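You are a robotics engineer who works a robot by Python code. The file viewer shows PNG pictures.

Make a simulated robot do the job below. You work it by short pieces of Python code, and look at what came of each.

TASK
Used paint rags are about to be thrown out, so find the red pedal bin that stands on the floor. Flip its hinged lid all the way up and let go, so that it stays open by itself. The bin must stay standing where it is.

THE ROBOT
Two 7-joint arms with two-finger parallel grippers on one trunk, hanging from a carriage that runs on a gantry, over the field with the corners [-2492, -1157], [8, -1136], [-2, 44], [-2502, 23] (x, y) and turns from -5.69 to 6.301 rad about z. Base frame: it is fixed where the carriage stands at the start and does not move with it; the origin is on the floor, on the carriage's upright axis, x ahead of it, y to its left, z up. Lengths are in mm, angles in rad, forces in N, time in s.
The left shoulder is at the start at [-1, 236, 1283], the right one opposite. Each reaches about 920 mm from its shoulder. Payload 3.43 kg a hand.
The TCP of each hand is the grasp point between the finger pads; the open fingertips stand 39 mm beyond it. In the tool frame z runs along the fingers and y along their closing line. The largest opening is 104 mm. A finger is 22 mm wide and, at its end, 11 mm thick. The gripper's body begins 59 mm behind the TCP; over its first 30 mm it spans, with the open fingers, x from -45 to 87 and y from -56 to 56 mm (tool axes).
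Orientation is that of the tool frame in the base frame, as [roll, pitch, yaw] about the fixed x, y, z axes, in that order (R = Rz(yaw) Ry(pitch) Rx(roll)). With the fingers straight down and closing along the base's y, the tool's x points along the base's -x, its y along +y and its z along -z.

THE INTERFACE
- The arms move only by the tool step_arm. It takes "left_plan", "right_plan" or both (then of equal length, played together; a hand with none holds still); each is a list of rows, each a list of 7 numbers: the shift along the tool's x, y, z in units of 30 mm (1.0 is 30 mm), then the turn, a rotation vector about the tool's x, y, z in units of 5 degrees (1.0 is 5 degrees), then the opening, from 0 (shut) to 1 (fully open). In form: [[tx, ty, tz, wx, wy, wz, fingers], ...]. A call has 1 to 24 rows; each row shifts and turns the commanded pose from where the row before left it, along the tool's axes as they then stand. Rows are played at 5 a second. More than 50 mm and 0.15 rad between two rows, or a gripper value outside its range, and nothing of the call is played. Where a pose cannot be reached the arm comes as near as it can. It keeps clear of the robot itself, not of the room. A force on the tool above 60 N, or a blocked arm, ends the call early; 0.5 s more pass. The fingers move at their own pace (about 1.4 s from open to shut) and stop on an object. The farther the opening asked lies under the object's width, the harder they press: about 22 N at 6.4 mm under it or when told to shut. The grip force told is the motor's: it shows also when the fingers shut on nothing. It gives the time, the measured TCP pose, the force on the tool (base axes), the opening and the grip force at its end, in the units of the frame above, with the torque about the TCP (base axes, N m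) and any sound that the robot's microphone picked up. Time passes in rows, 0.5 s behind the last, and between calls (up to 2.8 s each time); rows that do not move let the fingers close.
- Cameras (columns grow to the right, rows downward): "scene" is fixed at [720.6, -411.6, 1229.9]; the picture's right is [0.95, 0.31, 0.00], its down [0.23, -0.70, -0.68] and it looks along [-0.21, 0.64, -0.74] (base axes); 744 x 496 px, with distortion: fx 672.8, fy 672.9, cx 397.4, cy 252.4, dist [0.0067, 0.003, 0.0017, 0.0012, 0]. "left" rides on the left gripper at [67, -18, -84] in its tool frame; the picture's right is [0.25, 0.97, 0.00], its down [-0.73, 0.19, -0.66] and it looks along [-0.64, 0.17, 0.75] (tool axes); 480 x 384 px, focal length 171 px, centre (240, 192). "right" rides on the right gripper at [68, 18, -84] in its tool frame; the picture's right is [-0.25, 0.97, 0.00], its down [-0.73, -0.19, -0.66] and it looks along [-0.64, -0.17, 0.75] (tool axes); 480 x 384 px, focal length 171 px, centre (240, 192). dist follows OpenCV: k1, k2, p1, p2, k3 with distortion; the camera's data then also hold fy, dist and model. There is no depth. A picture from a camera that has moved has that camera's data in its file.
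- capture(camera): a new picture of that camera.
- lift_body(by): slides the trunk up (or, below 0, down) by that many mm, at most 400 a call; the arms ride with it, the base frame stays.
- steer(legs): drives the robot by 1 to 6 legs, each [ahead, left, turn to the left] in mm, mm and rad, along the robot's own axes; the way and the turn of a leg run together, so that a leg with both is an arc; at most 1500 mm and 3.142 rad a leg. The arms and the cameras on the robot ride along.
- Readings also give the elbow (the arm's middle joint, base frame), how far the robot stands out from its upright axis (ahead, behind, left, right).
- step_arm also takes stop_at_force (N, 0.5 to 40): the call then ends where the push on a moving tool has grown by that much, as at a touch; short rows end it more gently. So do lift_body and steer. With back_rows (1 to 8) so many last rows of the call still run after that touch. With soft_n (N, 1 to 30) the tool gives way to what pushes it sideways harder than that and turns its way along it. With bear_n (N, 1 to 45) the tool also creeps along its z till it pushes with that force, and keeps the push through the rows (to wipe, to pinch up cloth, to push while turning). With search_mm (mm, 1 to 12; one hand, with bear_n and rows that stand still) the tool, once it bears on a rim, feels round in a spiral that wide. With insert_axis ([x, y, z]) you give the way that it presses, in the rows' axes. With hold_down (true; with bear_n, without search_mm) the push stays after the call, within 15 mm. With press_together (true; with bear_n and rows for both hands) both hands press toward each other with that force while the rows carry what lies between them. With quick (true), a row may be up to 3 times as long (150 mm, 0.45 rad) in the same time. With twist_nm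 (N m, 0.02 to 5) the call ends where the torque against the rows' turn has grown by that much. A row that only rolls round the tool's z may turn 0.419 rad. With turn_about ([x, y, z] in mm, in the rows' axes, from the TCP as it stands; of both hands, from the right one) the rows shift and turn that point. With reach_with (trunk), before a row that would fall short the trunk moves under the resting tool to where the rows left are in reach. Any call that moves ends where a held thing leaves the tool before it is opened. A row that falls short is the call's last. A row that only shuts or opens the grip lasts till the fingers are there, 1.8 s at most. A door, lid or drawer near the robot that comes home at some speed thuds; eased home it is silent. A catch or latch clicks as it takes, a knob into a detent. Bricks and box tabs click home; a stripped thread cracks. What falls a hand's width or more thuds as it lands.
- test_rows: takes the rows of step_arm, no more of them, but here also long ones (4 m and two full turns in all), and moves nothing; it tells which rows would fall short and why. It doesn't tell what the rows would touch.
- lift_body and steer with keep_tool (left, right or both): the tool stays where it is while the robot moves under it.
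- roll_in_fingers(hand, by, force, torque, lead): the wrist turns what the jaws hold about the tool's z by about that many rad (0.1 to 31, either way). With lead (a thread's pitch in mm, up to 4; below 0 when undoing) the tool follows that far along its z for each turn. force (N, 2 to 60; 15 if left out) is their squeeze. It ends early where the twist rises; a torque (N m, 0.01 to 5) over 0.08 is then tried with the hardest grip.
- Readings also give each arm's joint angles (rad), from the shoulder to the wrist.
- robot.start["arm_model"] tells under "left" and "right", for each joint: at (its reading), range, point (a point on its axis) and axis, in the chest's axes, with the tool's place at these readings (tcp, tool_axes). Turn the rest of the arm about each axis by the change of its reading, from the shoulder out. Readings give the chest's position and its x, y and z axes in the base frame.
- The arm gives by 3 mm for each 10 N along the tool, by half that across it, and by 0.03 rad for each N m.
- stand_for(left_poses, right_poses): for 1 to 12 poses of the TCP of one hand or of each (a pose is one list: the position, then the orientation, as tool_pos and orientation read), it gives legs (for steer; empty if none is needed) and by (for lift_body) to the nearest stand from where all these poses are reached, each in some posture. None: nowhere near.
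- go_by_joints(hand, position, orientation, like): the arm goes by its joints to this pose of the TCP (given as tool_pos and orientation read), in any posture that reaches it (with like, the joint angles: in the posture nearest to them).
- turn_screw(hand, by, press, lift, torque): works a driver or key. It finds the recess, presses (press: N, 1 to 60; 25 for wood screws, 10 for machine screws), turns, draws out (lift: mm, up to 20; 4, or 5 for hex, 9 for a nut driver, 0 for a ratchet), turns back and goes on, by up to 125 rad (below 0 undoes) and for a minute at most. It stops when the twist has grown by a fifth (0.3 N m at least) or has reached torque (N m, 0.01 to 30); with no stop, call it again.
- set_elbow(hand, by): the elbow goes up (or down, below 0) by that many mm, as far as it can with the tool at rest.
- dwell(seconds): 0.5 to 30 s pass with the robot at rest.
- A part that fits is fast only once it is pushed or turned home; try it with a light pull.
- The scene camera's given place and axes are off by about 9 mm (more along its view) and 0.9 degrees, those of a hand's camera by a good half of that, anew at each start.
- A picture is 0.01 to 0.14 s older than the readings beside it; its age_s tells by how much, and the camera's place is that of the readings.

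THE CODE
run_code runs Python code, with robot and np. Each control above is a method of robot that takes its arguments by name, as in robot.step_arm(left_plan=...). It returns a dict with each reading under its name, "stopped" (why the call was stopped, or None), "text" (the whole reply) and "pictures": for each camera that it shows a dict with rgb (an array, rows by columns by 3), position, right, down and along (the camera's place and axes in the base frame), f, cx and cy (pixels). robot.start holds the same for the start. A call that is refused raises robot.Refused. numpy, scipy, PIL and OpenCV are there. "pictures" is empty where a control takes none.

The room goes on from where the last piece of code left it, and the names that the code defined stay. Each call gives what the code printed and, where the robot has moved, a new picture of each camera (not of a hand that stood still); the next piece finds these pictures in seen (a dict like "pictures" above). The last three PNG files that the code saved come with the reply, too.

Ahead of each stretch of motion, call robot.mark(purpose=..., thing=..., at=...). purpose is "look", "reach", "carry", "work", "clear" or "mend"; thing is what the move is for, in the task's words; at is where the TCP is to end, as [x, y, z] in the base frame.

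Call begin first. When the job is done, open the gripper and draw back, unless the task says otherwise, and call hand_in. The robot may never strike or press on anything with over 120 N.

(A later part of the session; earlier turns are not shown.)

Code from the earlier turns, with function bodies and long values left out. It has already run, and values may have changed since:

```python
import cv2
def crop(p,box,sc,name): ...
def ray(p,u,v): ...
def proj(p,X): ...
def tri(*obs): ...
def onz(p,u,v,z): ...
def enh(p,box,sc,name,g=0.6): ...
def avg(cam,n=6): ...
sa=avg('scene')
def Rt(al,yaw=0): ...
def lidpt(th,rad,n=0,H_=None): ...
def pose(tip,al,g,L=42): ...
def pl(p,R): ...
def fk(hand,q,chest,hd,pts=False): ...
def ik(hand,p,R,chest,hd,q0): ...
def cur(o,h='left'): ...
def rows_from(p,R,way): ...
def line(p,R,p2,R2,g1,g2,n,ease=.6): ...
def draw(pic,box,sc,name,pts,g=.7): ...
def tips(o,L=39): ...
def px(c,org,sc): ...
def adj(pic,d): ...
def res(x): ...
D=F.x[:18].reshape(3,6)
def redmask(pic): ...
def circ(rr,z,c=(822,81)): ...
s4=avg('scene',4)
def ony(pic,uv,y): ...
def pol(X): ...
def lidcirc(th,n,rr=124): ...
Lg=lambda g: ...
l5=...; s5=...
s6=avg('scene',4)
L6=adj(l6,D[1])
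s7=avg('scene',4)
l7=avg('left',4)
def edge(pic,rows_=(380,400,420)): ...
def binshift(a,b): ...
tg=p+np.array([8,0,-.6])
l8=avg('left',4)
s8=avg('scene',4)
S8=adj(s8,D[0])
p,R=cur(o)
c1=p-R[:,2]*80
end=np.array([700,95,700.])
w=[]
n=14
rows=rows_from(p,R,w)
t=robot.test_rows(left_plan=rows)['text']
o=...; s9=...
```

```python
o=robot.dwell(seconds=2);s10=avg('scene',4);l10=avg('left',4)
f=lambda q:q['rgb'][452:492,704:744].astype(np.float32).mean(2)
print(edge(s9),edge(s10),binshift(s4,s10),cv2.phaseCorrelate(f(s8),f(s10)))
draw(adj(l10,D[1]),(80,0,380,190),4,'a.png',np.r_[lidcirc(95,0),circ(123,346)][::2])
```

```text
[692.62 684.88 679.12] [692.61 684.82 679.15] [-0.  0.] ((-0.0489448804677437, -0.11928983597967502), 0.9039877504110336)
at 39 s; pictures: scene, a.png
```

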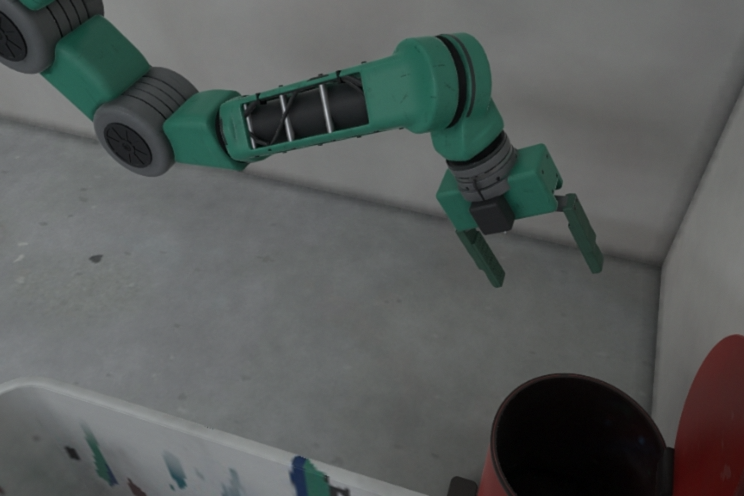

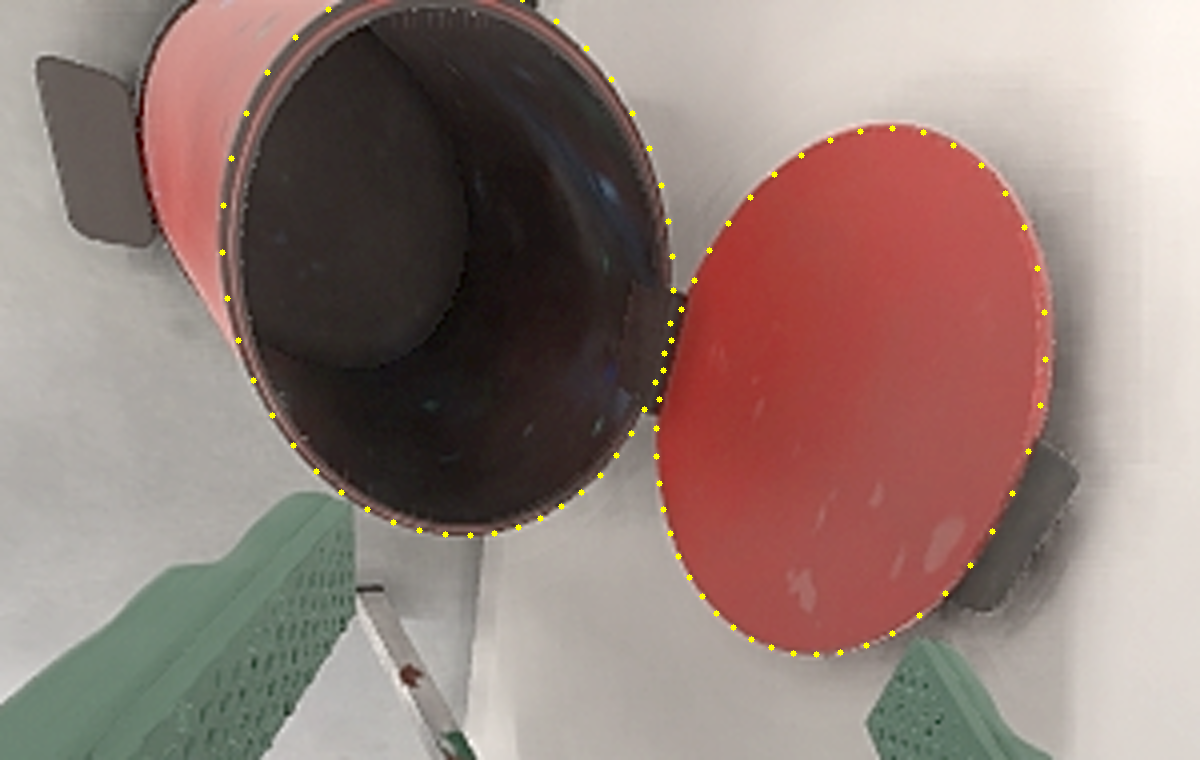

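Request:
hand_in()

```text
Handed in.
```

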